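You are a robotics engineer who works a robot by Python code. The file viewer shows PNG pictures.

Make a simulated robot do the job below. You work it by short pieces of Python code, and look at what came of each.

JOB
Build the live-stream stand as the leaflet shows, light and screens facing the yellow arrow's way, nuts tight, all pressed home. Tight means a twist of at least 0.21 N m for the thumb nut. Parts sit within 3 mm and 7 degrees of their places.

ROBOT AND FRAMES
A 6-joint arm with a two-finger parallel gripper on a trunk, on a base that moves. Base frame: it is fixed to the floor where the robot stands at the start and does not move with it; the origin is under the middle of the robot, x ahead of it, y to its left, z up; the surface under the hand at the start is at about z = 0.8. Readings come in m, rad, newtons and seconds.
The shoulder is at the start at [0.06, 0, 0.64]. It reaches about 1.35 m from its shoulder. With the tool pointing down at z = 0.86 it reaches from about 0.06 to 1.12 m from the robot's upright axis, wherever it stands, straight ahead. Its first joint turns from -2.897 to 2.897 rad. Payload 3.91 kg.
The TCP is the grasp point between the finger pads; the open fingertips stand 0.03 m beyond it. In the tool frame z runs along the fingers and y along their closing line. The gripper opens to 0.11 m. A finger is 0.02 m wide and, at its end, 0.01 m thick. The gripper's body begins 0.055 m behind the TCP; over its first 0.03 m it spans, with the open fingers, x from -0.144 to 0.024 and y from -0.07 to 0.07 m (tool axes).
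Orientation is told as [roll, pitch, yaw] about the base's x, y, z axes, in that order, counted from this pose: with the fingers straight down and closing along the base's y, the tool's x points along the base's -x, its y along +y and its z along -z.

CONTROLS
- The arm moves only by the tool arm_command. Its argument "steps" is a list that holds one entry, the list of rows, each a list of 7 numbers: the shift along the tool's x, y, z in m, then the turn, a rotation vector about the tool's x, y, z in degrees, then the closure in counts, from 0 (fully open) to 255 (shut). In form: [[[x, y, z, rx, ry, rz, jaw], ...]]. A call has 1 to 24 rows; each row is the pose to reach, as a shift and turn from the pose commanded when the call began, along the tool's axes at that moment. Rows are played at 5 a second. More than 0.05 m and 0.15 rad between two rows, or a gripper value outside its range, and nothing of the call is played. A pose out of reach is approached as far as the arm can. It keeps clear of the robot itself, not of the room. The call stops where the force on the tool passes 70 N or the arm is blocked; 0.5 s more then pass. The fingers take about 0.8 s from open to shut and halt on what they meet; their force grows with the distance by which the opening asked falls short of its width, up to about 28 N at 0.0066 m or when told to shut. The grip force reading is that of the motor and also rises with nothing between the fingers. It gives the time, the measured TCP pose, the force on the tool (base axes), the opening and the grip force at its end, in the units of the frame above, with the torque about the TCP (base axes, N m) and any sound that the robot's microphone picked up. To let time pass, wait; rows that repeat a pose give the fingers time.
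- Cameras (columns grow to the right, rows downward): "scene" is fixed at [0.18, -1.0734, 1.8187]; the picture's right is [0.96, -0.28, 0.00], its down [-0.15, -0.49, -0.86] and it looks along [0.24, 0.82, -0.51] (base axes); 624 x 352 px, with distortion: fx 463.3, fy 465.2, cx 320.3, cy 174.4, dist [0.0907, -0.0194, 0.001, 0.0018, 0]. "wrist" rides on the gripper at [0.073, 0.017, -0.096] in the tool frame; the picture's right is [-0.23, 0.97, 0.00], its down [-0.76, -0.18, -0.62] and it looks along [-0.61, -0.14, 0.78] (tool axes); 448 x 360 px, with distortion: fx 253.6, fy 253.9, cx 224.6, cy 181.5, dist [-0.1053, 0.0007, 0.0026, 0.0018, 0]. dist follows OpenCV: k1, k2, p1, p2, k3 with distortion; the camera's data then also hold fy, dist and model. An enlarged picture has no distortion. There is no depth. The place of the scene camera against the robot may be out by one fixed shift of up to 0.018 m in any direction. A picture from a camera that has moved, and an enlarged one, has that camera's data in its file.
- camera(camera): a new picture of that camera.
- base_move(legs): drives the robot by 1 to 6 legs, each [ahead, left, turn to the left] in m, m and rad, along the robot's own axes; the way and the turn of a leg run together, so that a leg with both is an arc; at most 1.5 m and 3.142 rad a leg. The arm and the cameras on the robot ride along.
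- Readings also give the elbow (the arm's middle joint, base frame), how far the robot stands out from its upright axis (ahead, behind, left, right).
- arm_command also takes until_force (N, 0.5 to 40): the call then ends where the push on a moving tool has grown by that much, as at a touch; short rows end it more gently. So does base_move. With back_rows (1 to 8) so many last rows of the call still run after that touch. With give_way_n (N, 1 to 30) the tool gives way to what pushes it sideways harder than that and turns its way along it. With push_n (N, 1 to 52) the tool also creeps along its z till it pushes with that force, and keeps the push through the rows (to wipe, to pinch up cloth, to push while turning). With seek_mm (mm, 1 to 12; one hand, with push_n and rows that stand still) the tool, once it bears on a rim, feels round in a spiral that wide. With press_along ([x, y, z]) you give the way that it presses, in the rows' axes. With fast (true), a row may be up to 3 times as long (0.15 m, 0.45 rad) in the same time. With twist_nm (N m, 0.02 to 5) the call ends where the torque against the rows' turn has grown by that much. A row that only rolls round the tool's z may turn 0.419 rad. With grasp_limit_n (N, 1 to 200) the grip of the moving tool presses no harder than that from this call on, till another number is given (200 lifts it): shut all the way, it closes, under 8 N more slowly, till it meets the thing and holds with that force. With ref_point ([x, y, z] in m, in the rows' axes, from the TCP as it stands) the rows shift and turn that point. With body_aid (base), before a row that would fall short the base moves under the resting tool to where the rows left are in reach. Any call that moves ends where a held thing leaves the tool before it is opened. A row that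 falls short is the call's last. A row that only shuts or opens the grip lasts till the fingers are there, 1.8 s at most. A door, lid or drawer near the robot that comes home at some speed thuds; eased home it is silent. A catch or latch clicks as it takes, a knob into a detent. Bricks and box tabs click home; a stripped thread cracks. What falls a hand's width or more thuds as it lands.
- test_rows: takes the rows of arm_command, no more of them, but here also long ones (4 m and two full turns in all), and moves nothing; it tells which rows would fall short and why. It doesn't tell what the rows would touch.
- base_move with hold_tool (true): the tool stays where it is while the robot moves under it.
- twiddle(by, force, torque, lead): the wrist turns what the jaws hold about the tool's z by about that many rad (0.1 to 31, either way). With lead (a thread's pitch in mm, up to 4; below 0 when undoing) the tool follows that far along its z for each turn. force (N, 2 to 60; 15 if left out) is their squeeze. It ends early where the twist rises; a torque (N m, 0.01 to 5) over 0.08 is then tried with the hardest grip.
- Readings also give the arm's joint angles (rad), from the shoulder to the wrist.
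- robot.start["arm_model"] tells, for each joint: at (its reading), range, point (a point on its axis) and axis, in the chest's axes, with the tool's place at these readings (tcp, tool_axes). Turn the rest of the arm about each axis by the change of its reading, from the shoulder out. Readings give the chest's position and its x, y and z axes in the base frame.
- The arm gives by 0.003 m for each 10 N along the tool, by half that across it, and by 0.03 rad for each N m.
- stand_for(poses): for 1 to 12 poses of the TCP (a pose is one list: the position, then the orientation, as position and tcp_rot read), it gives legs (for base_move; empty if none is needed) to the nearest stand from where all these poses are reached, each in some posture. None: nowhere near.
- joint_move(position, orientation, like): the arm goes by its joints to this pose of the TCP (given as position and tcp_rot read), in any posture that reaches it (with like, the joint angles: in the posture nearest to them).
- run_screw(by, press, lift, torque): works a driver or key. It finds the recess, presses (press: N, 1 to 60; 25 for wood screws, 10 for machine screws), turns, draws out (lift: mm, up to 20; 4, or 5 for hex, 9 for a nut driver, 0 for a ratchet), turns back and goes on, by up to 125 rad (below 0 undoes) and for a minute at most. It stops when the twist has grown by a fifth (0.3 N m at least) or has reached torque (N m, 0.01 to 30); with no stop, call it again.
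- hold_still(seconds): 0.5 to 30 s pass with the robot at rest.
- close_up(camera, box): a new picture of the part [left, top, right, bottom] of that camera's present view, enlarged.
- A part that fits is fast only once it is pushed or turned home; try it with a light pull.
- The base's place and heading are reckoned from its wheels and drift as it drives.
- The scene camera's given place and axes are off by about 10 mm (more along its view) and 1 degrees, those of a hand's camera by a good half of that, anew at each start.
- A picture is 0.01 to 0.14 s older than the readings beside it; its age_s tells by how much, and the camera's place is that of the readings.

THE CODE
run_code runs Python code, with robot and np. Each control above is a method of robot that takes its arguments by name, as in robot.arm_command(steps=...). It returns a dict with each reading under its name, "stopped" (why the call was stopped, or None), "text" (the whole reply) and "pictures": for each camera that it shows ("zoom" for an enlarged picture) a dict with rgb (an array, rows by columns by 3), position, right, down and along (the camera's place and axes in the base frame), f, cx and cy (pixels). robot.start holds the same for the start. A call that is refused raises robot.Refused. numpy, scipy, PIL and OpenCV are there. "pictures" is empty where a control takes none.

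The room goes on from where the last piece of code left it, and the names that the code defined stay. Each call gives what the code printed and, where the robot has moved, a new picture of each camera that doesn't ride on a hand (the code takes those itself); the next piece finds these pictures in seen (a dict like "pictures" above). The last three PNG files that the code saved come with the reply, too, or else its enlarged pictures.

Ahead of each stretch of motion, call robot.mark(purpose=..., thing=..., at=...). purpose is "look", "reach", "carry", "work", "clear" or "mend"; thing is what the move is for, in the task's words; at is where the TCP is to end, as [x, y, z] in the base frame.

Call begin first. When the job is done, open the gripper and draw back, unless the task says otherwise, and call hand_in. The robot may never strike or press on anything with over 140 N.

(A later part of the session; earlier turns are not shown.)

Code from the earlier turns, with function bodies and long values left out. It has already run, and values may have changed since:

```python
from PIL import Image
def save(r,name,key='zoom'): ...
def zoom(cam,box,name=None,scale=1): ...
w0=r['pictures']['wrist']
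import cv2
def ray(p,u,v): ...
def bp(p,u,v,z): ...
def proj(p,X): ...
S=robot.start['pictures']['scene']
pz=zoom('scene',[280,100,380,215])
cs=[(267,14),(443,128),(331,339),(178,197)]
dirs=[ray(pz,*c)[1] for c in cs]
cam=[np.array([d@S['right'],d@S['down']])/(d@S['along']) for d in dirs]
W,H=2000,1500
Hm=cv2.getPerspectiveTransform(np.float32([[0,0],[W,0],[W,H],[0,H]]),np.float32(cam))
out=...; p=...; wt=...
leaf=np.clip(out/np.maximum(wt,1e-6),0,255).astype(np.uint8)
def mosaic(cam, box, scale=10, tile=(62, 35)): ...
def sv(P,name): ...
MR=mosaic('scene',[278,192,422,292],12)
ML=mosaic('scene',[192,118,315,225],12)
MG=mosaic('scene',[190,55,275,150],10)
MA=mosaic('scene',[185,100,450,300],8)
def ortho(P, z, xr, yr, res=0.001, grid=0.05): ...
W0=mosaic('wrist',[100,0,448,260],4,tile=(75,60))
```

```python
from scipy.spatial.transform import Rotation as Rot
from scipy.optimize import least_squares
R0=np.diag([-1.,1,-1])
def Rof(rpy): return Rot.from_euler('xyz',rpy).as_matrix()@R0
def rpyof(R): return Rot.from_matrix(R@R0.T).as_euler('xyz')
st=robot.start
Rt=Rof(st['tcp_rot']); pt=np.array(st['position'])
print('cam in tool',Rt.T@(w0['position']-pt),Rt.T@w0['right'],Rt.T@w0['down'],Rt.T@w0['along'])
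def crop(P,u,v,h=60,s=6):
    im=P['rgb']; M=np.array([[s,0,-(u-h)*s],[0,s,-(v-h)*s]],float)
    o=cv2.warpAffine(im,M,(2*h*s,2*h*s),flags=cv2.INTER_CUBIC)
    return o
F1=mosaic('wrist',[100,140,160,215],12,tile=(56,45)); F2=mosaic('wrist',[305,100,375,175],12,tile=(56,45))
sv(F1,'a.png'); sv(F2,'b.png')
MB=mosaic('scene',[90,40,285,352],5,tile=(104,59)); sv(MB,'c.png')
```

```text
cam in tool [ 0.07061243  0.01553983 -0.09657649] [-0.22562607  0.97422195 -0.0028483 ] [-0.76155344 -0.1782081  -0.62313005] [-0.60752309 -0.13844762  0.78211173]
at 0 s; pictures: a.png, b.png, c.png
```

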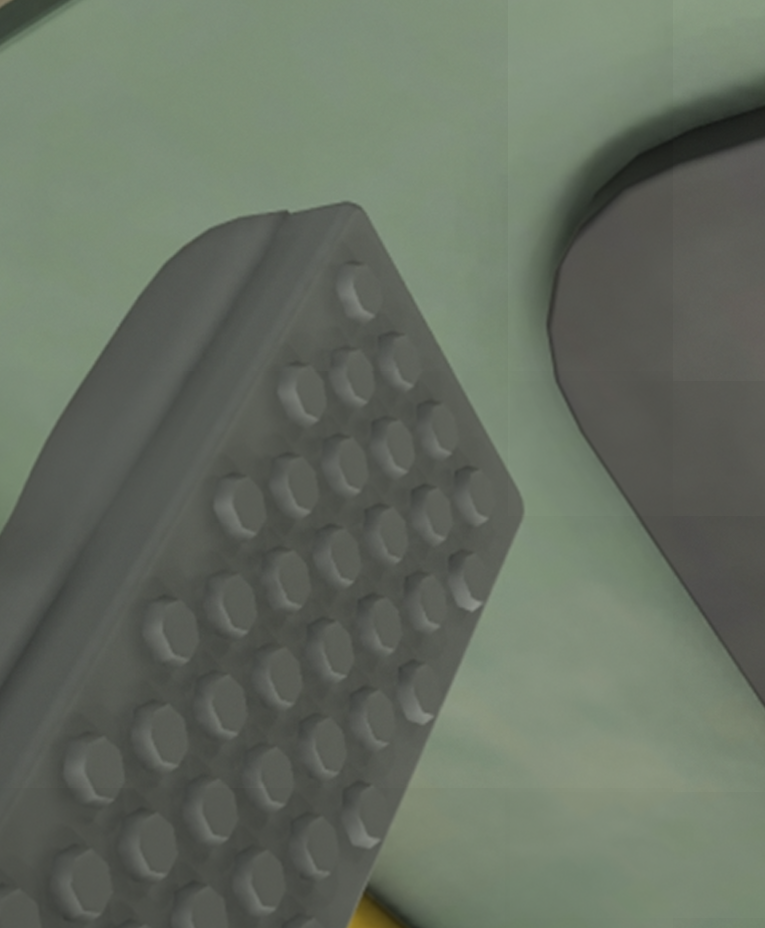

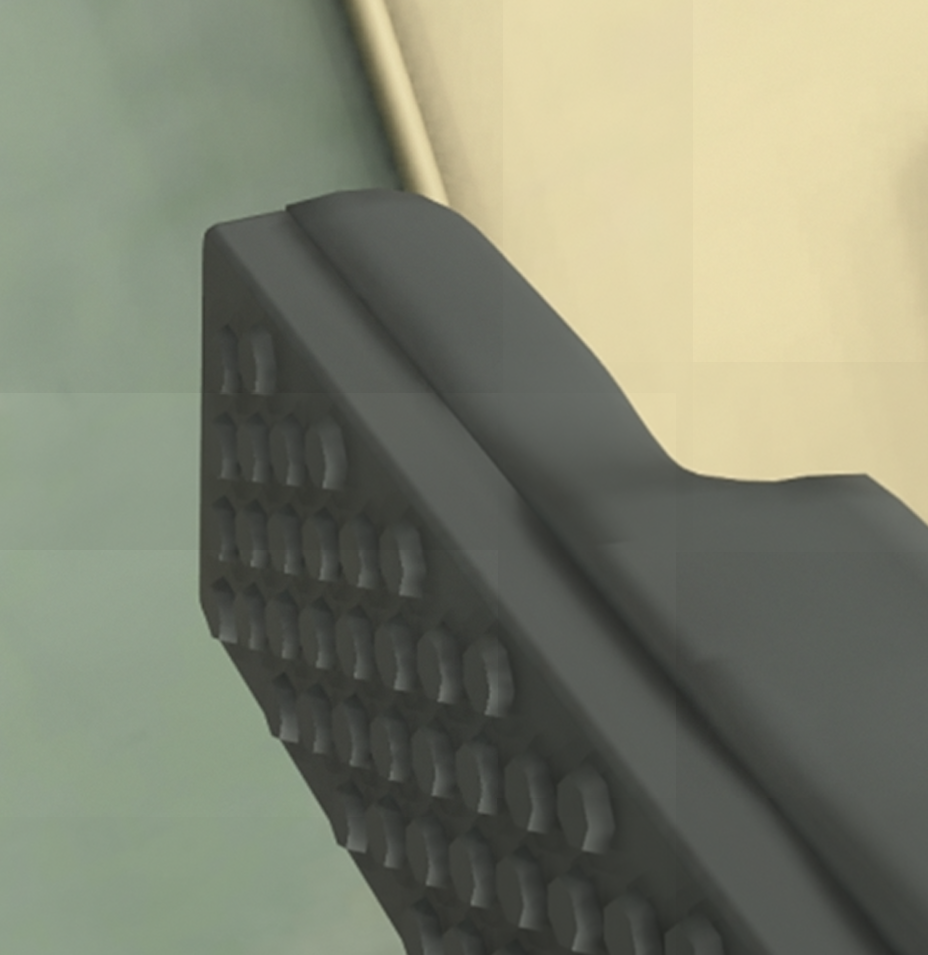

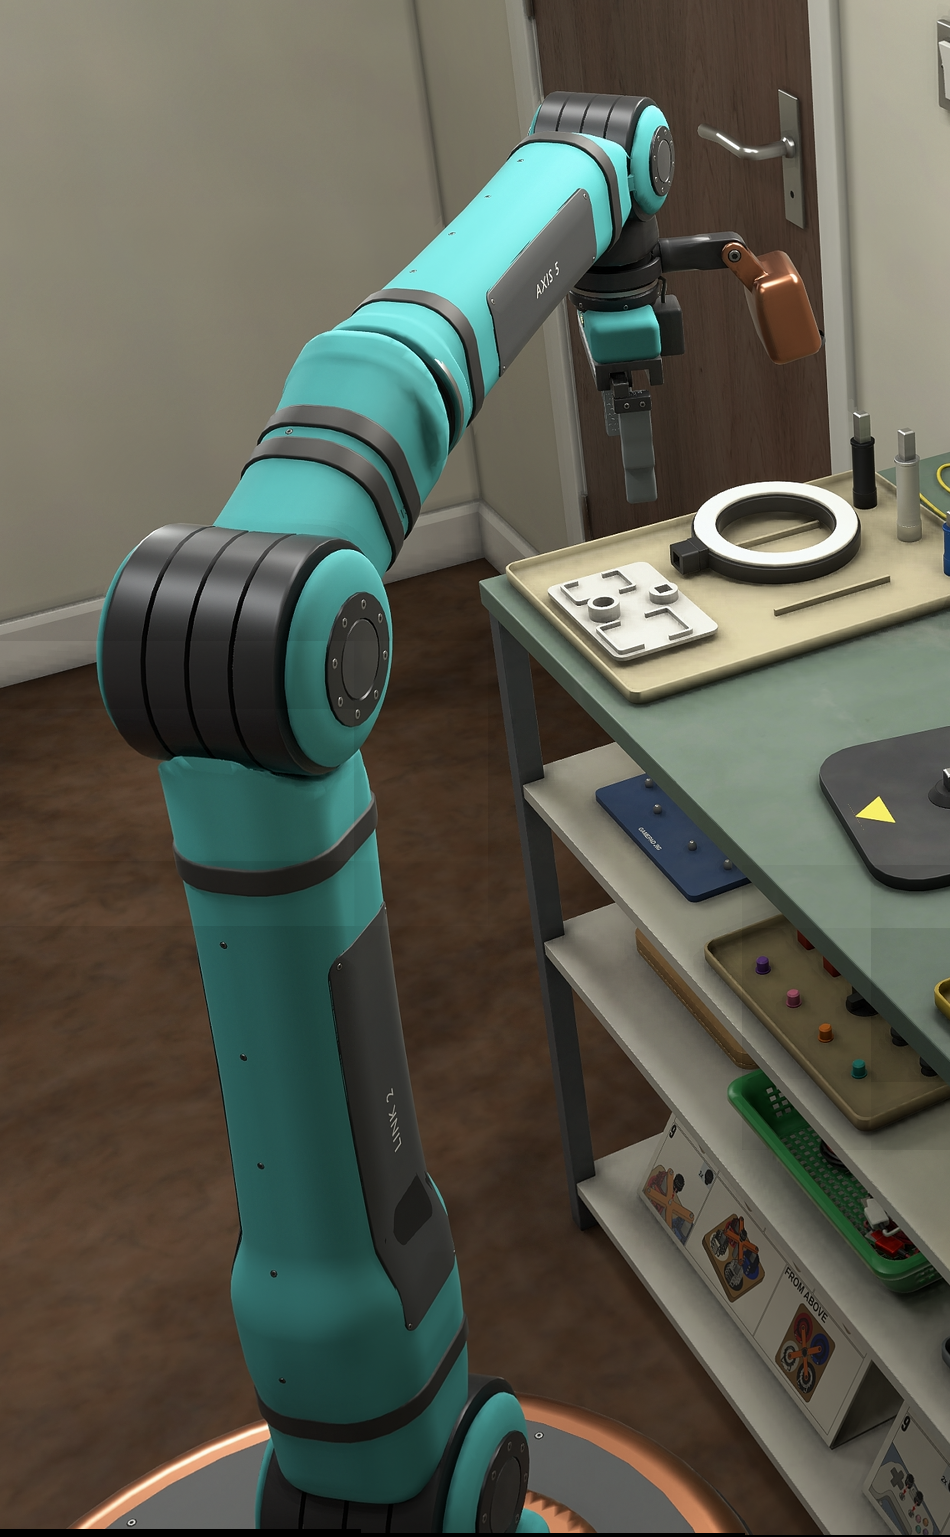

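```python
def Cm(P): return np.stack([P['right'],P['down'],P['along']],1)
def corr(P,d):
    C=Cm(P); U,_,Vt=np.linalg.svd(C); C=U@Vt
    Q=dict(P); Q['position']=np.array(P['position'])+C@d[:3]
    C2=C@Rot.from_rotvec(d[3:6]).as_matrix()
    Q['right'],Q['down'],Q['along']=C2[:,0],C2[:,1],C2[:,2]
    return Q
obs0={'arrT':[(ML,883,1037),(W0,397,793)],'arrL':[(ML,939,989),(W0,461,827)],'arrR':[(ML,978,1052),(W0,381,851)],
'spig':[(ML,1115,929),(W0,462,953)],'rib':[(ML,690,542),(W0,1220,619)],'sq':[(ML,421,490),(W0,1422,346)],'mich':[(ML,277,522),(W0,1419,155)],
'rsock':[(ML,452,417),(W0,1592,366)],'l1':[(ML,1240,643),(W0,897,1001)],'l2':[(ML,1349,744),(W0,751,1050)],'l3':[(MR,689,197),(W0,375,1175)],
'knobA':[(MR,829,298),(W0,240,1226)]}
fing=[(F1,354,198,[0.01,-0.055,0.03]),(F1,528,512,[-0.01,-0.055,0.03]),(F2,204,225,[0.01,0.055,0.03]),(F2,199,605,[-0.01,0.055,0.03])]
fs=[(MG,299,861,[0.01,-0.063,0.03]),(MG,360,854,[-0.01,-0.063,0.03])]
def isS(P): return abs(P['position'][1]+1.0734)<1e-3
def tri(L):
    A=np.zeros((3,3));b=np.zeros(3)
    for P,u,v in L:
        o,d=ray(P,u,v); M=np.eye(3)-np.outer(d,d); A+=M;b+=M@o
    return np.linalg.solve(A,b)
names=list(obs0)
def res(x):
    ds,dw=x[:6],x[6:12]; X=x[12:].reshape(-1,3); r=[]
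    for i,n in enumerate(names):
        for P,u,v in obs0[n]:
            r+=list((proj(corr(P,ds if isS(P) else dw),X[i])[0]-[u,v])/2)
    for P,u,v,q in fing: r+=list((proj(corr(P,dw),pt+Rt@q)[0]-[u,v])/25)
    for P,u,v,q in fs: r+=list((proj(corr(P,ds),pt+Rt@q)[0]-[u,v])/5)
    r+=list(ds[:3]/0.015)+list(ds[3:]/0.015)+list(dw[:3]/0.005)+list(dw[3:]/0.008)
    r+=[(X[0,2]-X[1,2])/0.0002,(X[0,2]-X[2,2])/0.0002,(X[8,2]-X[9,2])/0.0002,(X[8,2]-X[10,2])/0.0002]
    return np.array(r)
x0=np.r_[np.zeros(12),np.concatenate([tri(obs0[n]) for n in names])]
s=least_squares(res,x0,x_scale=0.01)
np.set_printoptions(precision=4,suppress=True,linewidth=150)
print(s.x[:6],s.x[6:12],s.cost); print(np.round(s.fun,1))
for n,X in zip(names,s.x[12:].reshape(-1,3)): print(n,X)
DS,DW=s.x[:6].copy(),s.x[6:12].copy()
def cc(P): return corr(P,DS if isS(P) else DW)
```

```text
[-0.0013  0.0004  0.0051  0.0139  0.0246 -0.0037] [ 0.0011 -0.0037  0.      0.0075  0.0026 -0.0026] 8.111026145501626
[ 0.1 -0.  -0.  -0.2  0.1 -0.3 -0.2 -0.2  0.3 -0.1 -0.1 -0.4 -0.2  0.2  0.2  0.4 -0.8  0.7  0.4  1.1  0.4 -0.2 -0.1 -0.3  0.3 -0.1 -0.1 -0.2 -0.
  0.   0.   0.   0.1  0.1  0.  -0.2  0.1 -0.6 -0.5 -0.3  0.4 -0.4 -0.3 -1.2 -0.5  0.7  0.6  1.5  0.2 -0.2  0.3  0.  -0.2 -0.1 -0.2  0.5  0.1 -0.
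 -0.8  0.  -0.1  0.   0.3  0.9  1.6 -0.2  0.2 -0.7  0.   0.9  0.3 -0.3  0.  -0.   0.1 -0.1]
arrT [0.4472 0.4027 0.816 ]
arrL [0.4705 0.4253 0.816 ]
arrR [0.4746 0.3858 0.816 ]
spig [0.5262 0.4115 0.8372]
rib [0.4462 0.7461 0.8151]
sq [0.3545 0.785  0.8313]
mich [0.3    0.7675 0.8351]
rsock [0.3738 0.842  0.8304]
l1 [0.6232 0.6161 0.8159]
l2 [0.6416 0.5379 0.8159]
l3 [0.695  0.3055 0.8159]
knobA [0.7083 0.2178 0.8329]
at 0 s; pictures: none, as the robot has not moved
```

```python
L=cc(ML); Rr=cc(MR)
def vert(P,ub,vb,zb,ut,vt):
    b=bp(P,ub,vb,zb); o,d=ray(P,ut,vt); t=((b-o)[:2]@d[:2])/(d[:2]@d[:2]); return b,(o+t*d)
zt=0.807
print('black',vert(L,905,286,zt,896,69),vert(L,905,286,zt,899,134))
print('grey',vert(L,1011,364,zt,1004,111),vert(L,1011,364,zt,1006,177))
print('blue',vert(L,1123,448,zt,1121,306),vert(L,1123,448,zt,1122,341))
print('ring c',bp(L,692,333,0.842),bp(L,495,340,0.842),bp(L,888,333,0.842))
print('mic',vert(Rr,1010,262,zt,1022,72))
print('foam',vert(Rr,1127,388,zt,1133,320))
print('knob1',vert(Rr,1097,236,zt,1099,201)); print('knob2',vert(Rr,366,863,zt,364,825))
print('nut1',bp(Rr,498,516,0.825),'nut2',bp(Rr,1328,508,0.825))
print('remote',bp(Rr,205,595,0.82))
print('bar',bp(Rr,1062,808,0.825),bp(Rr,590,1060,0.82),bp(Rr,1488,612,0.82))
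print('phone1',[bp(Rr,*q,0.822) for q in [(670,538),(1126,461),(1222,614),(751,700)]])
print('phone2',[bp(Rr,*q,0.822) for q in [(514,581),(315,698),(626,982),(830,857)]])
print('leaflet bottom',bp(L,1121,557,0.812),bp(Rr,697,230,0.812))
MAc=cc(MA)
Image.fromarray(ortho(MAc,0.815,(0.15,1.05),(-0.2,1.1),0.0007)).save('a.png')
for q in [[0.65,0.93,0.96],[0.65,0.93,1.1],[0.6,0.98,0.96],[0.6,0.98,1.05],[0.53,0.41,1.25]]:
    print(q,robot.stand_for(poses=[q+[0,0,0.3]]))
```

```text
black (array([0.572 , 0.9524, 0.807 ]), array([0.5723, 0.9523, 0.9035])) (array([0.572 , 0.9524, 0.807 ]), array([0.5723, 0.9523, 0.875 ]))
grey (array([0.5977, 0.8721, 0.807 ]), array([0.5984, 0.8719, 0.9171])) (array([0.5977, 0.8721, 0.807 ]), array([0.5983, 0.872 , 0.8889]))
blue (array([0.6231, 0.7904, 0.807 ]), array([0.6236, 0.7903, 0.8683])) (array([0.6231, 0.7904, 0.807 ]), array([0.6237, 0.7902, 0.8533]))
ring c [0.4705 0.8644 0.842 ] [0.3966 0.8791 0.842 ] [0.5434 0.8436 0.842 ]
mic (array([0.7847, 0.2545, 0.807 ]), array([0.7841, 0.2547, 0.8785]))
foam (array([0.7937, 0.182 , 0.807 ]), array([0.7937, 0.182 , 0.8325]))
knob1 (array([0.8168, 0.26  , 0.807 ]), array([0.8165, 0.2601, 0.8204]))
knob2 (array([0.5095, 0.0404, 0.807 ]), array([0.509 , 0.0406, 0.8204]))
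nut1 [0.5827 0.1538 0.825 ] nut2 [0.8159 0.0887 0.825 ]
remote [0.4936 0.1488 0.82  ]
bar [ 0.6903 -0.0119  0.825 ] [ 0.5389 -0.0626  0.82  ] [0.8424 0.0372 0.82  ]
phone1 [array([0.6285, 0.1335, 0.822 ]), array([0.77 , 0.13 , 0.822]), array([0.7678, 0.0558, 0.822 ]), array([0.6263, 0.0582, 0.822 ])]
phone2 [array([0.5792, 0.1274, 0.822 ]), array([0.5104, 0.0936, 0.822 ]), array([ 0.5564, -0.0398,  0.822 ]), array([ 0.6244, -0.0094,  0.822 ])]
leaflet bottom [0.5991 0.6972 0.812 ] [0.6929 0.2923 0.812 ]
[0.65, 0.93, 0.96] {'stopped': None, 'text': 'legs: [[0.0, 0.45, 0.0]]', 'legs': [[0.0, 0.45, 0.0]], 'pictures': {}}
[0.65, 0.93, 1.1] {'stopped': None, 'text': 'legs: [[0.0, 0.45, 0.0]]', 'legs': [[0.0, 0.45, 0.0]], 'pictures': {}}
[0.6, 0.98, 0.96] {'stopped': None, 'text': 'legs: [[0.0, 0.45, 0.0]]', 'legs': [[0.0, 0.45, 0.0]], 'pictures': {}}
[0.6, 0.98, 1.05] {'stopped': None, 'text': 'legs: [[-0.075, 0.675, 0.0]]', 'legs': [[-0.075, 0.675, 0.0]], 'pictures': {}}
[0.53, 0.41, 1.25] {'stopped': None, 'text': 'legs: [[0.075, 0.225, 0.0]]', 'legs': [[0.075, 0.225, 0.0]], 'pictures': {}}
at 0 s; pictures: scene, a.png
```

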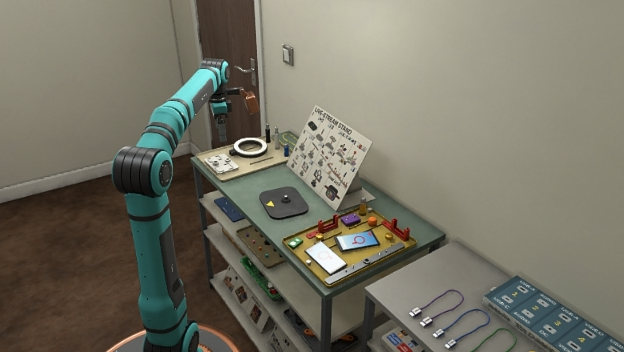

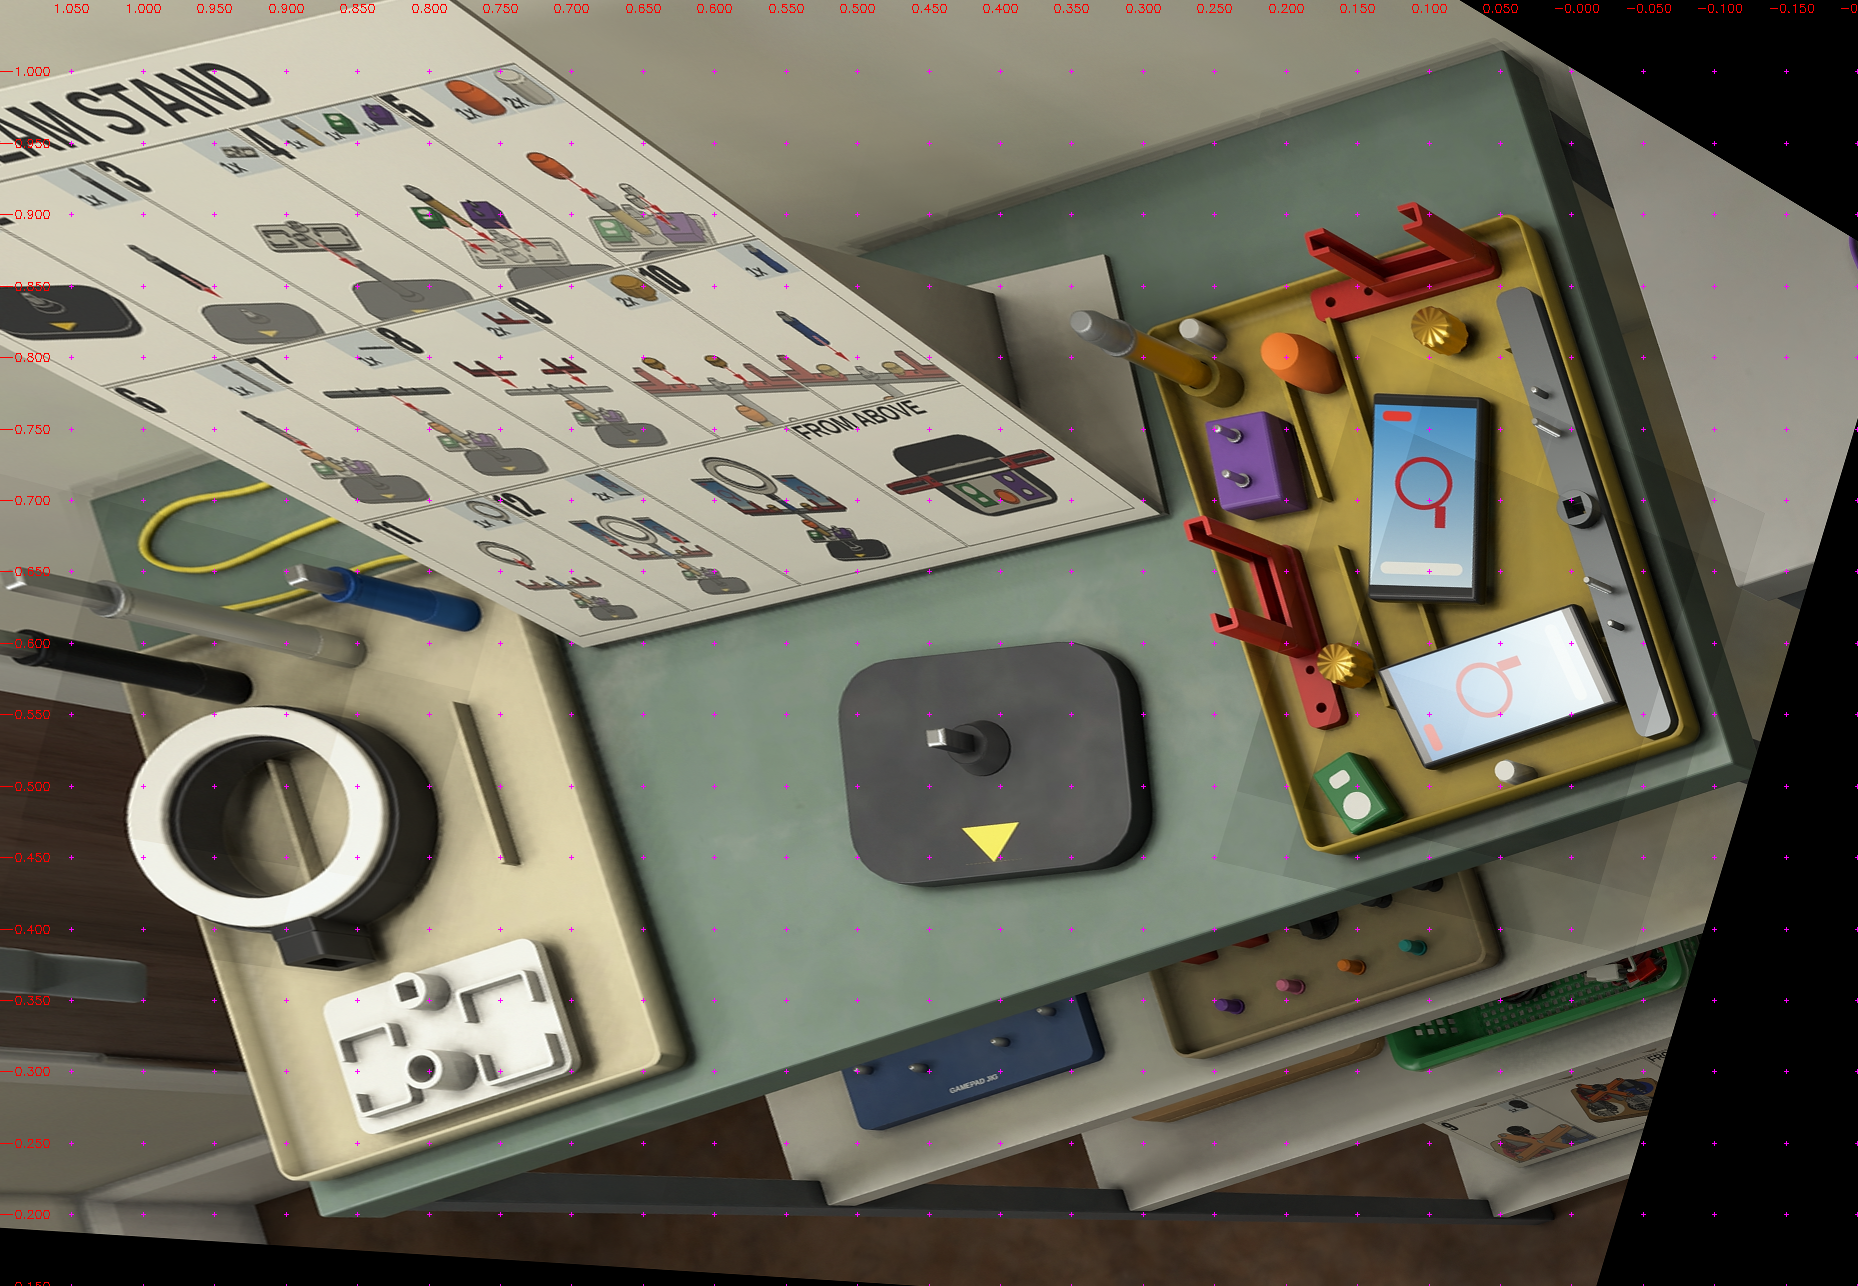

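```python
am=st['arm_model']; AT=np.array(am['at']); RG=np.array(am['range']); PT=np.array(am['point']); AX=np.array(am['axis'],float)
JI=[0,1,3,4,5,6]
def fk(q,chest,all_=False):
    R=np.eye(3); t=np.zeros(3); pts=[]
    for j in JI:
        a=AX[j]/np.linalg.norm(AX[j]); pts.append(R@PT[j]+t)
        Rj=Rot.from_rotvec(a*(q[j]-AT[j])).as_matrix()
        t=t+R@(PT[j]-Rj@PT[j]); R=R@Rj
    p=R@np.array(am['tcp'])+t; Rt_=R@np.array(am['tool_axes']).T
    c,Rc=chest
    if all_: return [c+Rc@x for x in pts]
    return c+Rc@p,Rc@Rt_
def ik(p,R,q0,chest):
    q=np.array(q0,float)
    def f(x):
        q[JI]=x; a,b=fk(q,chest); return np.r_[a-p,0.3*Rot.from_matrix(b@R.T).as_rotvec()]
    s=least_squares(f,np.clip(q[JI],RG[JI,0]+1e-3,RG[JI,1]-1e-3),bounds=(RG[JI,0],RG[JI,1]))
    q[JI]=s.x; return q.copy(),np.linalg.norm(s.fun)
def Rz(a): return Rot.from_euler('z',a).as_matrix()
def Rd(yaw,pitch=0): return Rof([0,np.radians(pitch),np.radians(yaw)])
def slerp(Ra,Rb,t): return Rot.from_rotvec(Rot.from_matrix(Rb@Ra.T).as_rotvec()*t).as_matrix()@Ra
def simpath(W,q,chest,n=8,verbose=True):
    worst=0
    for (pa,Ra),(pb,Rb) in zip(W[:-1],W[1:]):
        mx=0
        for t in np.linspace(0,1,n+1)[1:]:
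            q2,e=ik(np.array(pa)*(1-t)+np.array(pb)*t,slerp(Ra,Rb,t),q,chest); mx=max(mx,np.abs(q2-q).max()); q=q2; worst=max(worst,e)
        if verbose: print('   ',np.round(pb,3),np.round(q[JI],2),'err %.4f maxstep %.2f'%(worst,mx))
    return q
print(Rd(0,-90)[:,2])
for bx,by in [(-0.04,0.22),(-0.08,0.16),(-0.1,0.3)]:
    ch=(np.array([bx+0.06,by,0.64]),np.eye(3)); print('stand',bx,by)
    q,e=ik(np.array([0.572,0.952,1.02]),Rd(18),AT,ch); print(' black',q[JI],e)
    q,e=ik(np.array([0.39,0.845,0.85]),Rd(13),AT,ch); print(' ring')
    simpath([([0.39,0.845,0.85],Rd(13)),([0.39,0.8,1.0],Rd(13)),([0.51,0.41,1.12],Rd(7,-90)),([0.526,0.41,1.05],Rd(7,-90))],q,ch,n=14)
    q,e=ik(np.array([0.7,0.09,0.85]),Rd(0),AT,ch); print(' phone')
    simpath([([0.7,0.09,0.85],Rd(0)),([0.65,0.09,1.0],Rd(0)),([0.45,0.29,1.15],Rd(7,-90)),([0.54,0.29,1.07],Rd(7,-90))],q,ch,n=14)
    simpath([([0.7,0.09,0.85],Rd(0)),([0.6,0.09,1.0],Rd(0)),([0.38,0.3,1.15],Rd(7,-70)),([0.4,0.5,1.15],Rd(7,-90)),([0.51,0.52,1.07],Rd(7,-90))],q,ch,n=14)
```

```text
[ 1.  0. -0.]
stand -0.04 0.22
 black [-0.9242  0.6293  0.7865  0.0005  1.7282  0.61  ] 2.0045790267852468e-13
 ring
    [0.39 0.8  1.  ] [-1.    0.16  1.52  0.    1.46  0.77] err 0.0000 maxstep 0.02
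    [0.51 0.41 1.12] [-0.52 -0.44  2.24 -2.05  0.46  2.1 ] err 0.0000 maxstep 0.33
    [0.526 0.41  1.05 ] [-0.5  -0.38  2.33 -2.31  0.53  2.39] err 0.0000 maxstep 0.02
 phone
    [0.65 0.09 1.  ] [ 0.2   0.09  1.61 -0.    1.45 -0.2 ] err 0.0000 maxstep 0.02
    [0.45 0.29 1.15] [-0.2  -0.64  2.28  0.83 -0.11 -0.83] err 0.0000 maxstep 1.31
    [0.54 0.29 1.07] [-0.15 -0.44  2.33  0.08 -0.32 -0.07] err 0.0000 maxstep 0.14
    [0.6  0.09 1.  ] [ 0.22  0.    1.71 -0.    1.43 -0.22] err 0.0000 maxstep 0.02
    [0.38 0.3  1.15] [-0.33 -0.72  2.19 -0.42  0.5   0.44] err 0.0000 maxstep 0.21
    [0.4  0.5  1.15] [-0.96 -0.48  2.21 -1.7   0.85  1.77] err 0.0000 maxstep 0.17
    [0.51 0.52 1.07] [-0.76 -0.29  2.23 -2.01  0.73  2.14] err 0.0000 maxstep 0.03
stand -0.08 0.16
 black [-0.9285  0.9577  0.17    0.0006  2.0071  0.6145] 0.005340104234122517
 ring
    [0.39 0.8  1.  ] [-1.    0.29  1.35  0.    1.5   0.77] err 0.0000 maxstep 0.02
    [0.51 0.41 1.12] [-0.6  -0.32  2.15 -2.03  0.54  2.1 ] err 0.0000 maxstep 0.28
    [0.526 0.41  1.05 ] [-0.58 -0.26  2.24 -2.25  0.61  2.34] err 0.0000 maxstep 0.02
 phone
    [0.65 0.09 1.  ] [ 0.1   0.14  1.55 -0.    1.46 -0.1 ] err 0.0000 maxstep 0.02
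    [0.45 0.29 1.15] [-0.38 -0.53  2.23 -2.03  0.29  2.05] err 0.0000 maxstep 0.68
    [0.54 0.29 1.07] [-0.29 -0.34  2.27 -2.68  0.39  2.71] err 0.0000 maxstep 0.06
    [0.6  0.09 1.  ] [ 0.11  0.05  1.65 -0.    1.44 -0.11] err 0.0000 maxstep 0.02
    [0.38 0.3  1.15] [-0.51 -0.61  2.14 -0.76  0.55  0.82] err 0.0000 maxstep 0.21
    [0.4  0.5  1.15] [-0.97 -0.35  2.12 -1.74  0.86  1.83] err 0.0000 maxstep 0.12
    [0.51 0.52 1.07] [-0.8  -0.17  2.13 -2.01  0.76  2.15] err 0.0000 maxstep 0.02
stand -0.1 0.3
 black [-0.8169  0.57    0.8868  0.0002  1.6871  0.5027] 4.490552680349554e-09
 ring
    [0.39 0.8  1.  ] [-0.86  0.11  1.58  0.    1.45  0.63] err 0.0000 maxstep 0.02
    [0.51 0.41 1.12] [-0.24 -0.39  2.21 -2.67  0.27  2.68] err 0.0000 maxstep 0.63
    [0.526 0.41  1.05 ] [-0.23 -0.33  2.29 -2.86  0.41  2.88] err 0.0000 maxstep 0.02
 phone
    [0.65 0.09 1.  ] [ 0.29  0.22  1.45 -0.    1.48 -0.29] err 0.0000 maxstep 0.02
    [0.45 0.29 1.15] [ 0.11 -0.53  2.23  2.07  0.27 -2.08] err 0.0000 maxstep 0.47
    [0.54 0.29 1.07] [ 0.09 -0.33  2.26  2.59  0.41 -2.63] err 0.0000 maxstep 0.06
    [0.6  0.09 1.  ] [ 0.31  0.14  1.55 -0.    1.46 -0.31] err 0.0000 maxstep 0.02
    [0.38 0.3  1.15] [ 0.09 -0.63  2.15  0.47  0.45 -0.51] err 0.0000 maxstep 0.08
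    [0.4  0.5  1.15] [-0.64 -0.51  2.22 -1.81  0.53  1.84] err 0.0000 maxstep 0.29
    [0.51 0.52 1.07] [-0.51 -0.29  2.23 -2.28  0.53  2.35] err 0.0000 maxstep 0.04
at 0 s; pictures: none, as the robot has not moved
```

```python
for bx,by in [(0.0,0.12),(-0.01,0.15)]:
    ch=(np.array([bx+0.06,by,0.64]),np.eye(3)); print('stand',bx,by)
    for z in (0.91,1.0,1.04):
        q,e=ik(np.array([0.572,0.952,z]),Rd(18),AT,ch); print(' black',q[JI],e)
    q,e=ik(np.array([0.39,0.845,0.85]),Rd(13),AT,ch); print(' ring')
    simpath([([0.39,0.845,0.85],Rd(13)),([0.39,0.8,1.0],Rd(13)),([0.51,0.41,1.1],Rd(7,-90)),([0.526,0.41,1.03],Rd(7,-90))],q,ch,n=14)
    q,e=ik(np.array([0.7,0.09,0.85]),Rd(0),AT,ch); print(' phone')
    simpath([([0.7,0.09,0.85],Rd(0)),([0.62,0.15,1.05],Rd(-10,-20)),([0.48,0.29,1.12],Rd(7,-90)),([0.54,0.29,1.05],Rd(7,-90))],q,ch,n=14)
pzc=cc(pz)
BL=bp(pzc,178,197,0.812); BR=bp(pzc,331,339,0.812); e1=(BR-BL)/np.linalg.norm(BR-BL)
for c,B in (((267,14),BL),((443,128),BR)):
    o,d=ray(pzc,*c); t=((B-o)@e1)/(d@e1); T=o+t*d; print(B,T,np.linalg.norm(T-B),np.degrees(np.arctan2(np.linalg.norm((T-B)[:2]),(T-B)[2])))
wc=cc(w0)
for u,v in [(425,214),(4,328)]:
    o,d=ray(wc,u,v); o=Rt.T@(o-pt); d=Rt.T@d; print(o+d*(0.024-o[0])/d[0])
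Gc=cc(MG)
for n,(u,v),y in [('housing low L',(597,581),-0.03),('housing low R',(688,555),-0.03),('hous top',(610,355),0.03),('teal',(222,575),-0.06),('teal',(367,562),-0.06),('teal top',(345,470),-0.04),('blk',(413,560),-0.03),('rail',(238,632),-0.05),('rail',(371,620),-0.05)]:
    o,d=ray(Gc,u,v); o=Rt.T@(o-pt); d=Rt.T@d; print(n,o+d*(y-o[1])/d[1])
print(proj(Gc,wc['position']))
```

```text
stand 0.0 0.12
 black [-1.0185  0.7413  0.793   0.0007  1.6096  0.7043] 1.3059942430440412e-10
 black [-1.0184  0.8206  0.4776  0.0007  1.8456  0.7044] 1.5771961160962923e-08
 black [-1.0184  0.9197  0.2066  0.0008  2.0071  0.7045] 0.00571701674535669
 ring
    [0.39 0.8  1.  ] [-1.12  0.28  1.36  0.    1.5   0.89] err 0.0000 maxstep 0.02
    [0.51 0.41 1.1 ] [-0.82 -0.37  2.23 -1.89  0.75  2.  ] err 0.0000 maxstep 0.21
    [0.526 0.41  1.03 ] [-0.79 -0.32  2.32 -2.06  0.78  2.21] err 0.0000 maxstep 0.02
 phone
    [0.62 0.15 1.05] [-0.09 -0.17  1.81 -0.1   1.17  0.29] err 0.0000 maxstep 0.03
    [0.48 0.29 1.12] [-0.59 -0.58  2.31 -1.88  0.49  1.92] err 0.0000 maxstep 0.26
    [0.54 0.29 1.05] [-0.49 -0.45  2.37 -2.31  0.5   2.37] err 0.0000 maxstep 0.03
stand -0.01 0.15
 black [-0.9932  0.688   0.8875  0.0006  1.5684  0.679 ] 3.3482077896724983e-13
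 black [-0.9932  0.7374  0.6326  0.0007  1.7739  0.6791] 1.579064822821715e-08
 black [-0.9931  0.8016  0.4353  0.0007  1.9071  0.6791] 3.4528580015330593e-13
 ring
    [0.39 0.8  1.  ] [-1.09  0.24  1.42  0.    1.49  0.86] err 0.0000 maxstep 0.02
    [0.51 0.41 1.1 ] [-0.74 -0.4   2.25 -1.93  0.67  2.02] err 0.0000 maxstep 0.23
    [0.526 0.41  1.03 ] [-0.71 -0.34  2.34 -2.12  0.71  2.26] err 0.0000 maxstep 0.02
 phone
    [0.62 0.15 1.05] [-0.03 -0.15  1.79 -0.08  1.16  0.22] err 0.0000 maxstep 0.03
    [0.48 0.29 1.12] [-0.47 -0.59  2.32 -1.97  0.38  2.  ] err 0.0000 maxstep 0.33
    [0.54 0.29 1.05] [-0.38 -0.45  2.38 -2.47  0.43  2.52] err 0.0000 maxstep 0.04
[0.5989 0.6963 0.812 ] [0.7421 0.7295 1.068 ] 0.29524314544401076 29.871871017601322
[0.6928 0.291  0.812 ] [0.8378 0.3246 1.0677] 0.29586464211115315 30.213418558541154
[ 0.024   0.0541 -0.0559]
[ 0.024  -0.0524 -0.074 ]
housing low L [-0.107  -0.03   -0.0504]
housing low R [-0.1403 -0.03   -0.0568]
hous top [-0.1262  0.03   -0.1125]
teal [ 0.0259 -0.06   -0.0794]
teal [-0.0233 -0.06   -0.0788]
teal top [-0.0207 -0.04   -0.1052]
blk [-0.0425 -0.03   -0.0655]
rail [ 0.0219 -0.05   -0.0537]
rail [-0.0239 -0.05   -0.053 ]
[[ 56.9798 467.6752]]
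at 0 s; pictures: none, as the robot has not moved
```

```python
LOG=[]; VIEWS={}
def show(r):
    print('t %.1f'%r['t'],'pos',np.array(r['position']),'rpy',np.round(np.degrees(r['tcp_rot']),2),'F',r['force'],'T',r['wrist_torque'],'w',r['gripper_width'],'gf',r['finger_force'],'stop:',r['stopped'])
    ex=[l for l in r['text'].split('\n') if not any(l.startswith(k) for k in ('t:','position','tcp_rot','force','wrist_torque','gripper_width','finger_force','joint angles','elbow','robot x','stands out','chest'))]
    if ex: print('   ',' | '.join(ex))
robot.mark(purpose='reach',thing='black pole',at=[0.572,0.952,0.91])
r=robot.base_move(legs=[[-0.01,0.15,0.0]]); show(r); print(r['text']); print(r['pictures'].keys())
LAST=r
w1=robot.camera(camera='wrist')['pictures']['wrist']
Rt1=Rof(r['tcp_rot']); pt1=np.array(r['position'])
print('cam in tool',Rt1.T@(w1['position']-pt1),Rt1.T@w1['right'],Rt1.T@w1['down'],Rt1.T@w1['along'])
W1=mosaic('wrist',[0,0,448,300],3.5,tile=(112,90)); sv(W1,'a.png')
G1=mosaic('scene',[180,50,275,150],10); sv(G1,'b.png')
```

```text
t 1.7 pos [0.3052 0.6538 1.1142] rpy [-0.17  0.06 -0.11] F [0.0, 0.2, 0.1] T [-0.01, 0.02, 0.01] w 0.11 gf 0.0 stop: None
t: 1.7
position: [0.3052, 0.6538, 1.1142]
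tcp_rot: [-0.003, 0.001, -0.002]
force: [0.0, 0.2, 0.1]
wrist_torque: [-0.01, 0.02, 0.01]
gripper_width: 0.11
finger_force: 0.0
joint angles: [-1.108, -0.044, 0.0, 1.541, 0.0, 1.646, 1.108]
elbow: [0.0592, 0.1716, 1.2318]
robot x, y, heading: [-0.0069, 0.1474, -0.001]
stands out: [0.459, 0.305, 0.575, 0.305]
chest position: [0.0516, 0.1499, 0.6391]
chest axes: [[1.0, -0.0026, -0.0018], [0.0026, 1.0, -0.0018], [0.0018, 0.0018, 1.0]]
dict_keys([])
cam in tool [ 0.0722  0.0181 -0.0957] [-0.2277  0.9738  0.0006] [-0.7621 -0.1778 -0.6225] [-0.606  -0.1421  0.7826]
at 2 s; pictures: scene, b.png
```

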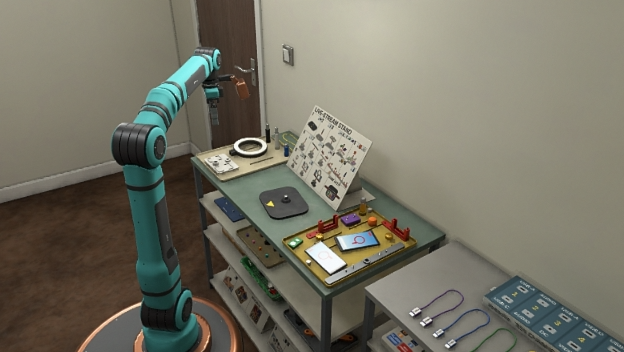

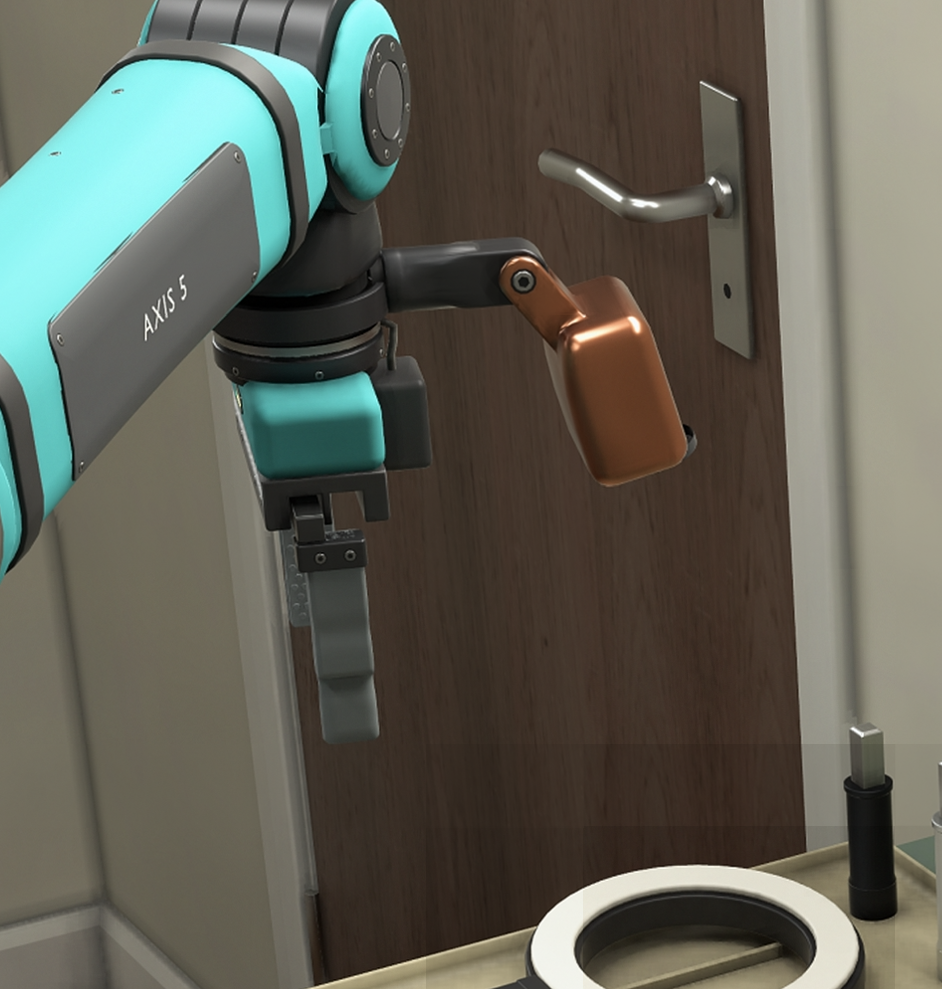

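View /workdir/runs/start0/a.png

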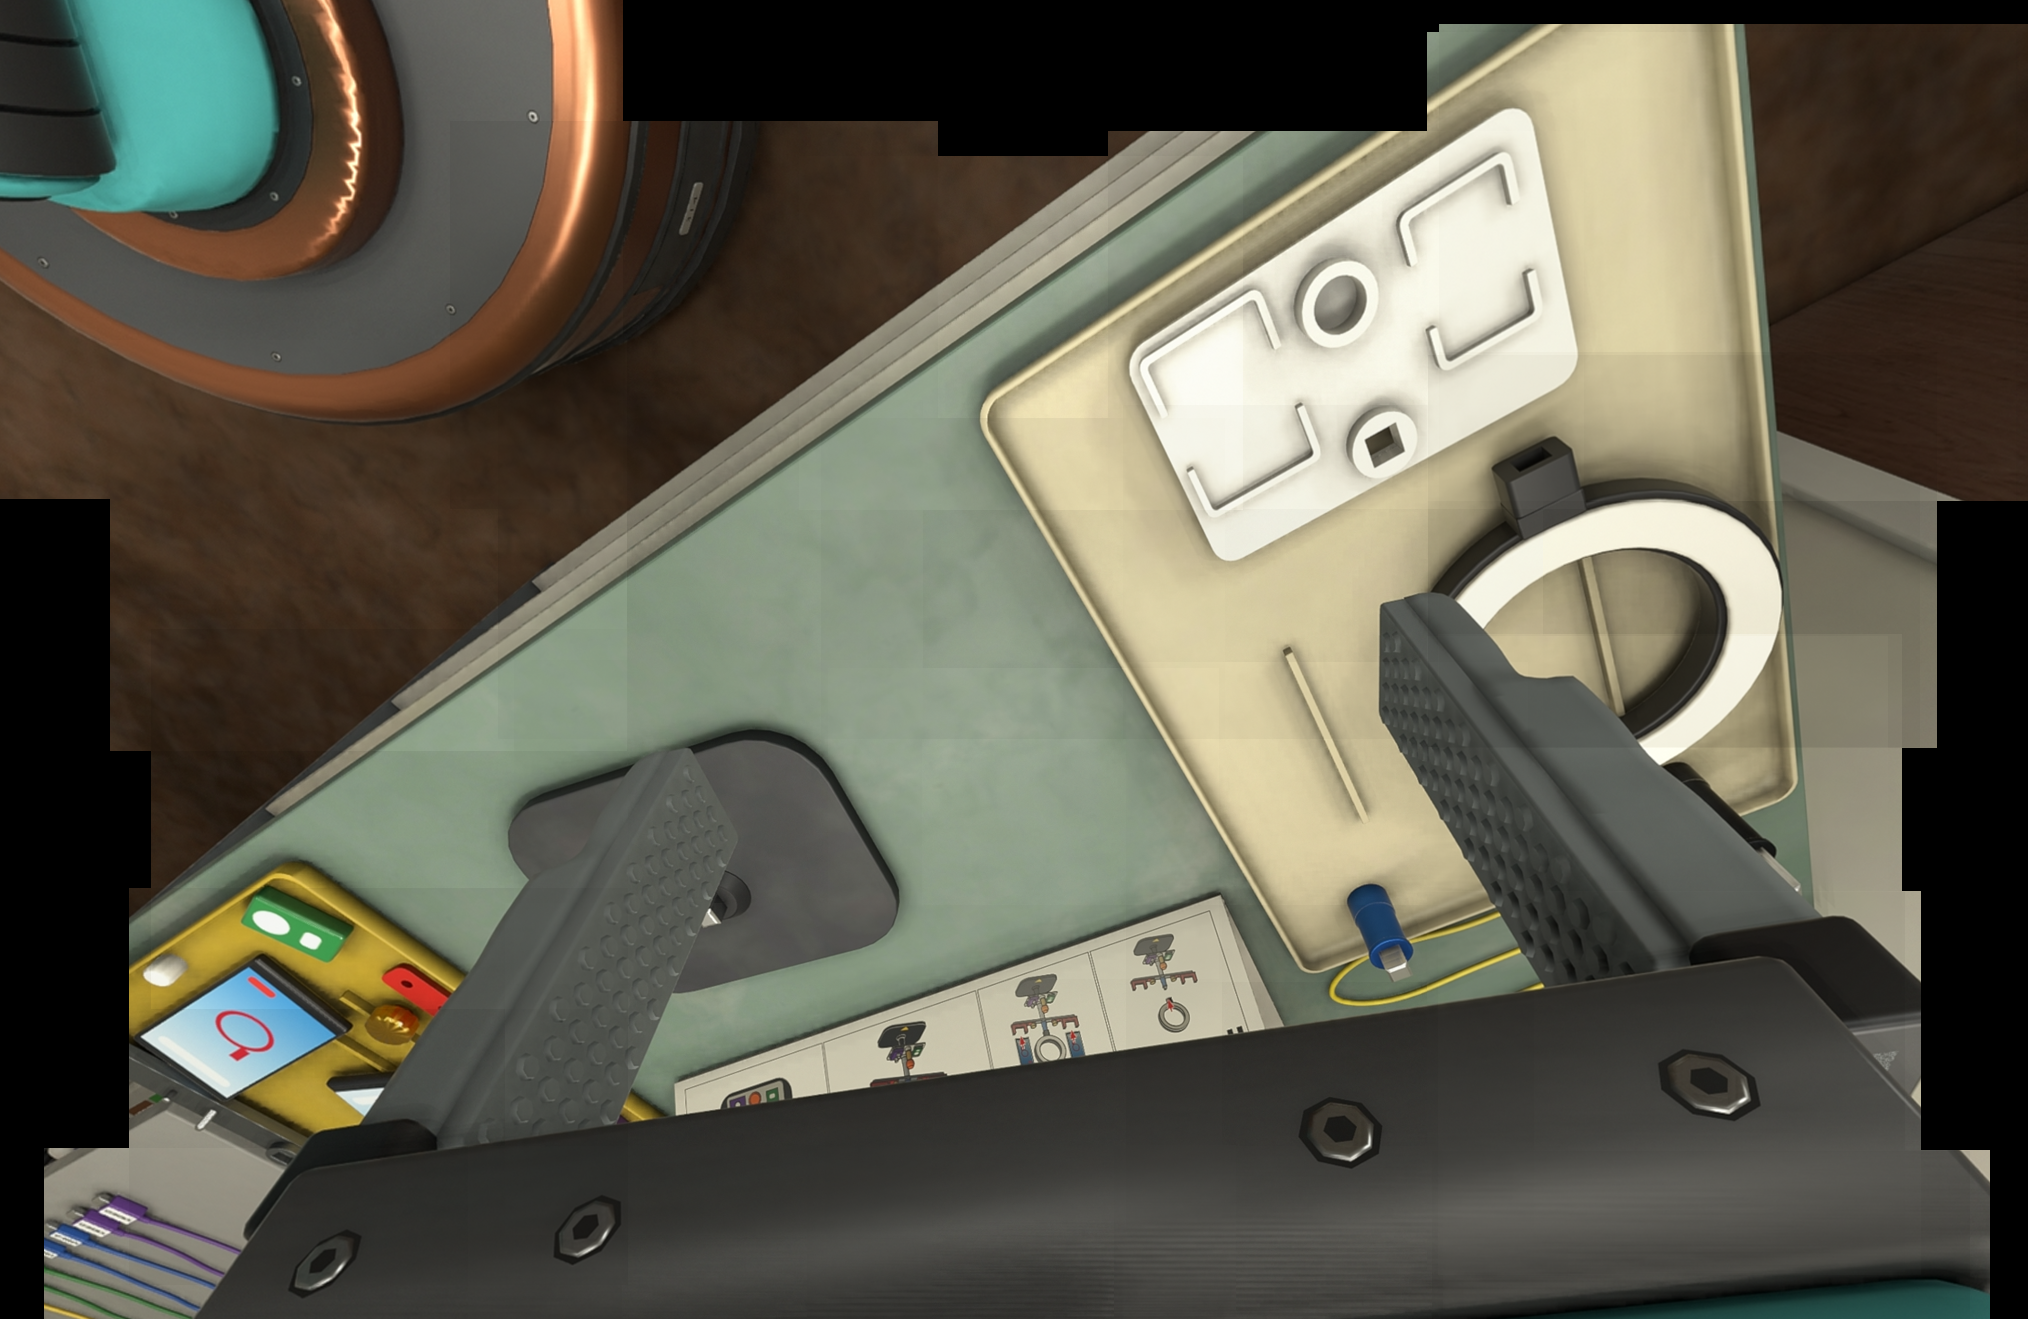

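```python
import os
print(W1['rgb'].shape, os.path.getsize('a.png'))
print(w0['position'],w0['right'],w0['down'],w0['along'])
print(w1['position'],w1['right'],w1['down'],w1['along'])
for i in range(3):
    r=robot.camera(camera='wrist'); p=r['pictures']['wrist']; print([k for k in r],repr(p['position']),p['along'])
print(repr(w1['position'][0]))
r=robot.test_rows(steps=[[[0,0,0,0,0,0,0]]]); print(r)
```

```text
(1319, 2028, 3) 2399188
[0.2422 0.5221 1.21  ] [ 0.2266  0.974  -0.0003] [ 0.762  -0.1771  0.6229] [ 0.6066 -0.1414 -0.7823]
[0.2331 0.6723 1.2099] [ 0.2296  0.9733 -0.0037] [ 0.7624 -0.1775  0.6223] [ 0.6049 -0.1457 -0.7828]
['stopped', 'text', 'taken', 'pictures'] array([0.2331, 0.6723, 1.2099]) [ 0.6049 -0.1457 -0.7828]
['stopped', 'text', 'taken', 'pictures'] array([0.2331, 0.6723, 1.2099]) [ 0.6049 -0.1457 -0.7828]
['stopped', 'text', 'taken', 'pictures'] array([0.2331, 0.6723, 1.2099]) [ 0.6049 -0.1457 -0.7828]
np.float64(0.2331)
{'stopped': None, 'text': 'every row is in reach', 'every row is in reach': '', 'pictures': {}}
at 2 s; pictures: scene
```

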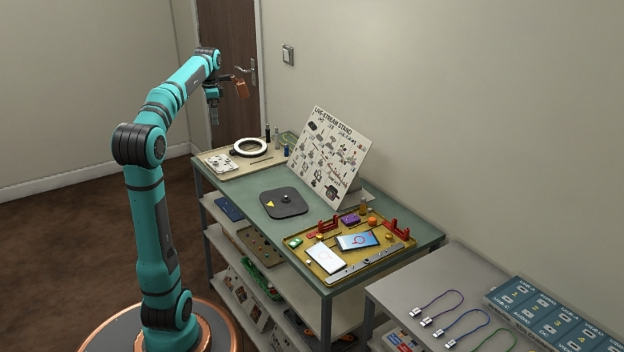

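```python
from scipy.ndimage import gaussian_filter1d
class C: pass
C.p=np.array([0.3048,0.6551,1.1139]); C.R=Rof([-0.002,0.001,-0.001]); C.jaw=0; C.last=LAST; C.resid=[]
def J(w): return float(np.clip(round(255*(1-w/0.11)),0,255))
def mkrows(P):
    return [[*map(float,C.R.T@(p-C.p)),*map(float,np.degrees(Rot.from_matrix(C.R.T@R).as_rotvec())),float(round(j))] for p,R,j in P]
def plan(W,v=0.042,w=0.13,blend=0.5,nmin=2,ease=1.5):
    # W: list of (p,R,jaw); None keeps the former value
    pts=[(C.p,C.R,C.jaw)]
    for p,R,j in W:
        a=pts[-1]; pts.append((a[0] if p is None else np.array(p,float),a[1] if R is None else R,a[2] if j is None else j))
    D=[]; ds=0.02
    for a,b in zip(pts[:-1],pts[1:]):
        Lg=max(np.linalg.norm(b[0]-a[0])/v,Rot.from_matrix(b[1]@a[1].T).magnitude()/w,0.1)
        n=int(np.ceil(Lg/ds))
        for t in np.arange(n)/n:
            D.append(np.r_[a[0]*(1-t)+b[0]*t,Rot.from_matrix(slerp(a[1],b[1],t)).as_quat(),a[2]*(1-t)+b[2]*t])
    b=pts[-1]; D.append(np.r_[b[0],Rot.from_matrix(b[1]).as_quat(),b[2]]); D=np.array(D)
    for i in range(1,len(D)):
        if D[i,3:7]@D[i-1,3:7]<0: D[i,3:7]*=-1
    if blend>0 and len(pts)>2:
        m=len(D)-1; E=np.vstack([2*D[0]-D[:0:-1],D,2*D[-1]-D[-2::-1]])
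        D=gaussian_filter1d(E,min(blend/ds,m/4.1),axis=0)[m:2*m+1]
    Lg=(len(D)-1)*ds; n=max(int(np.ceil(Lg+ease)),nmin)
    tt=np.linspace(0,n,n*20+1); e=min(ease,n/2); vel=np.clip(np.minimum(tt,n-tt)/max(e,1e-6),0,1)+1e-6; s=np.cumsum(vel); s=(s-s[0])/(s[-1]-s[0])
    out=[]
    for k in range(1,n+1):
        x=s[k*20]*(len(D)-1); i=min(int(x),len(D)-2); d=D[i]*(1-(x-i))+D[i+1]*(x-i)
        out.append((d[:3],Rot.from_quat(d[3:7]).as_matrix(),float(np.clip(d[7],0,255))))
    out[-1]=pts[-1]
    return out
def meas(r): return np.array(r['position']),Rof(r['tcp_rot'])
def play(P,quiet=False,**kw):
    for i in range(0,len(P),24):
        Q=P[i:i+24]
        r=robot.arm_command(steps=[mkrows(Q)],**kw); C.last=r
        C.p,C.R,C.jaw=np.array(Q[-1][0]),Q[-1][1],Q[-1][2]
        if r['stopped']: break
    p,R=meas(r); d=np.r_[(p-C.p)*1000,np.degrees(Rot.from_matrix(R@C.R.T).as_rotvec())]
    if not quiet: show(r); print('    rows',len(P),'meas-cmd mm/deg',np.round(d,2))
    if not r['stopped'] and not any(k in kw for k in('push_n','give_way_n')): C.resid.append(d)
    return r
def go(W,v=0.042,w=0.13,blend=0.5,nmin=2,ease=1.5,**kw): return play(plan(W,v,w,blend,nmin,ease),**kw)
def wrist(): return robot.camera(camera='wrist')['pictures']['wrist']
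def look(cam,X,half,out=700,tile=None):
    # enlarged picture round the world point X; half = half width in camera px
    base=robot.camera(camera=cam)['pictures'][cam]
    u,v=proj(cc(base),X)[0]; hh,ww=base['rgb'].shape[:2]
    box=[max(u-half,0),max(v-half,0),min(u+half,ww),min(v+half,hh)]
    return mosaic(cam,box,out/(2*half),tile=tile or ((75,60) if cam=='wrist' else (104,59)))
robot.mark(purpose='reach',thing='black pole',at=[0.572,0.952,0.907])
r=go([([0.565,0.945,1.0],Rd(18),J(0.045)),([0.572,0.952,0.96],None,None)])
print(r['pictures'].keys(), r['joint angles'])
W2=mosaic('wrist',[60,0,400,250],3.2,tile=(112,90)); sv(W2,'a.png')
G2=look('scene',[0.572,0.952,0.92],35,800); sv(G2,'b.png')
TP={'W2':(C.p.copy(),C.R.copy(),meas(r))}
```

```text
t 5.6 pos [0.5722 0.9487 0.9606] rpy [ 0.23  0.06 18.05] F [-0.1, -0.2, 0.7] T [-0.03, 0.02, 0.02] w 0.0453 gf 0.0 stop: None
    joints allow a turn about the tool's z of: [2.269, -3.665]
    rows 13 meas-cmd mm/deg [ 0.2  -3.3   0.6   0.2   0.13  0.05]
dict_keys([]) [-0.995, 0.677, 0.0, 0.798, 0.002, 1.658, 0.679]
at 6 s; pictures: scene, a.png, b.png
```

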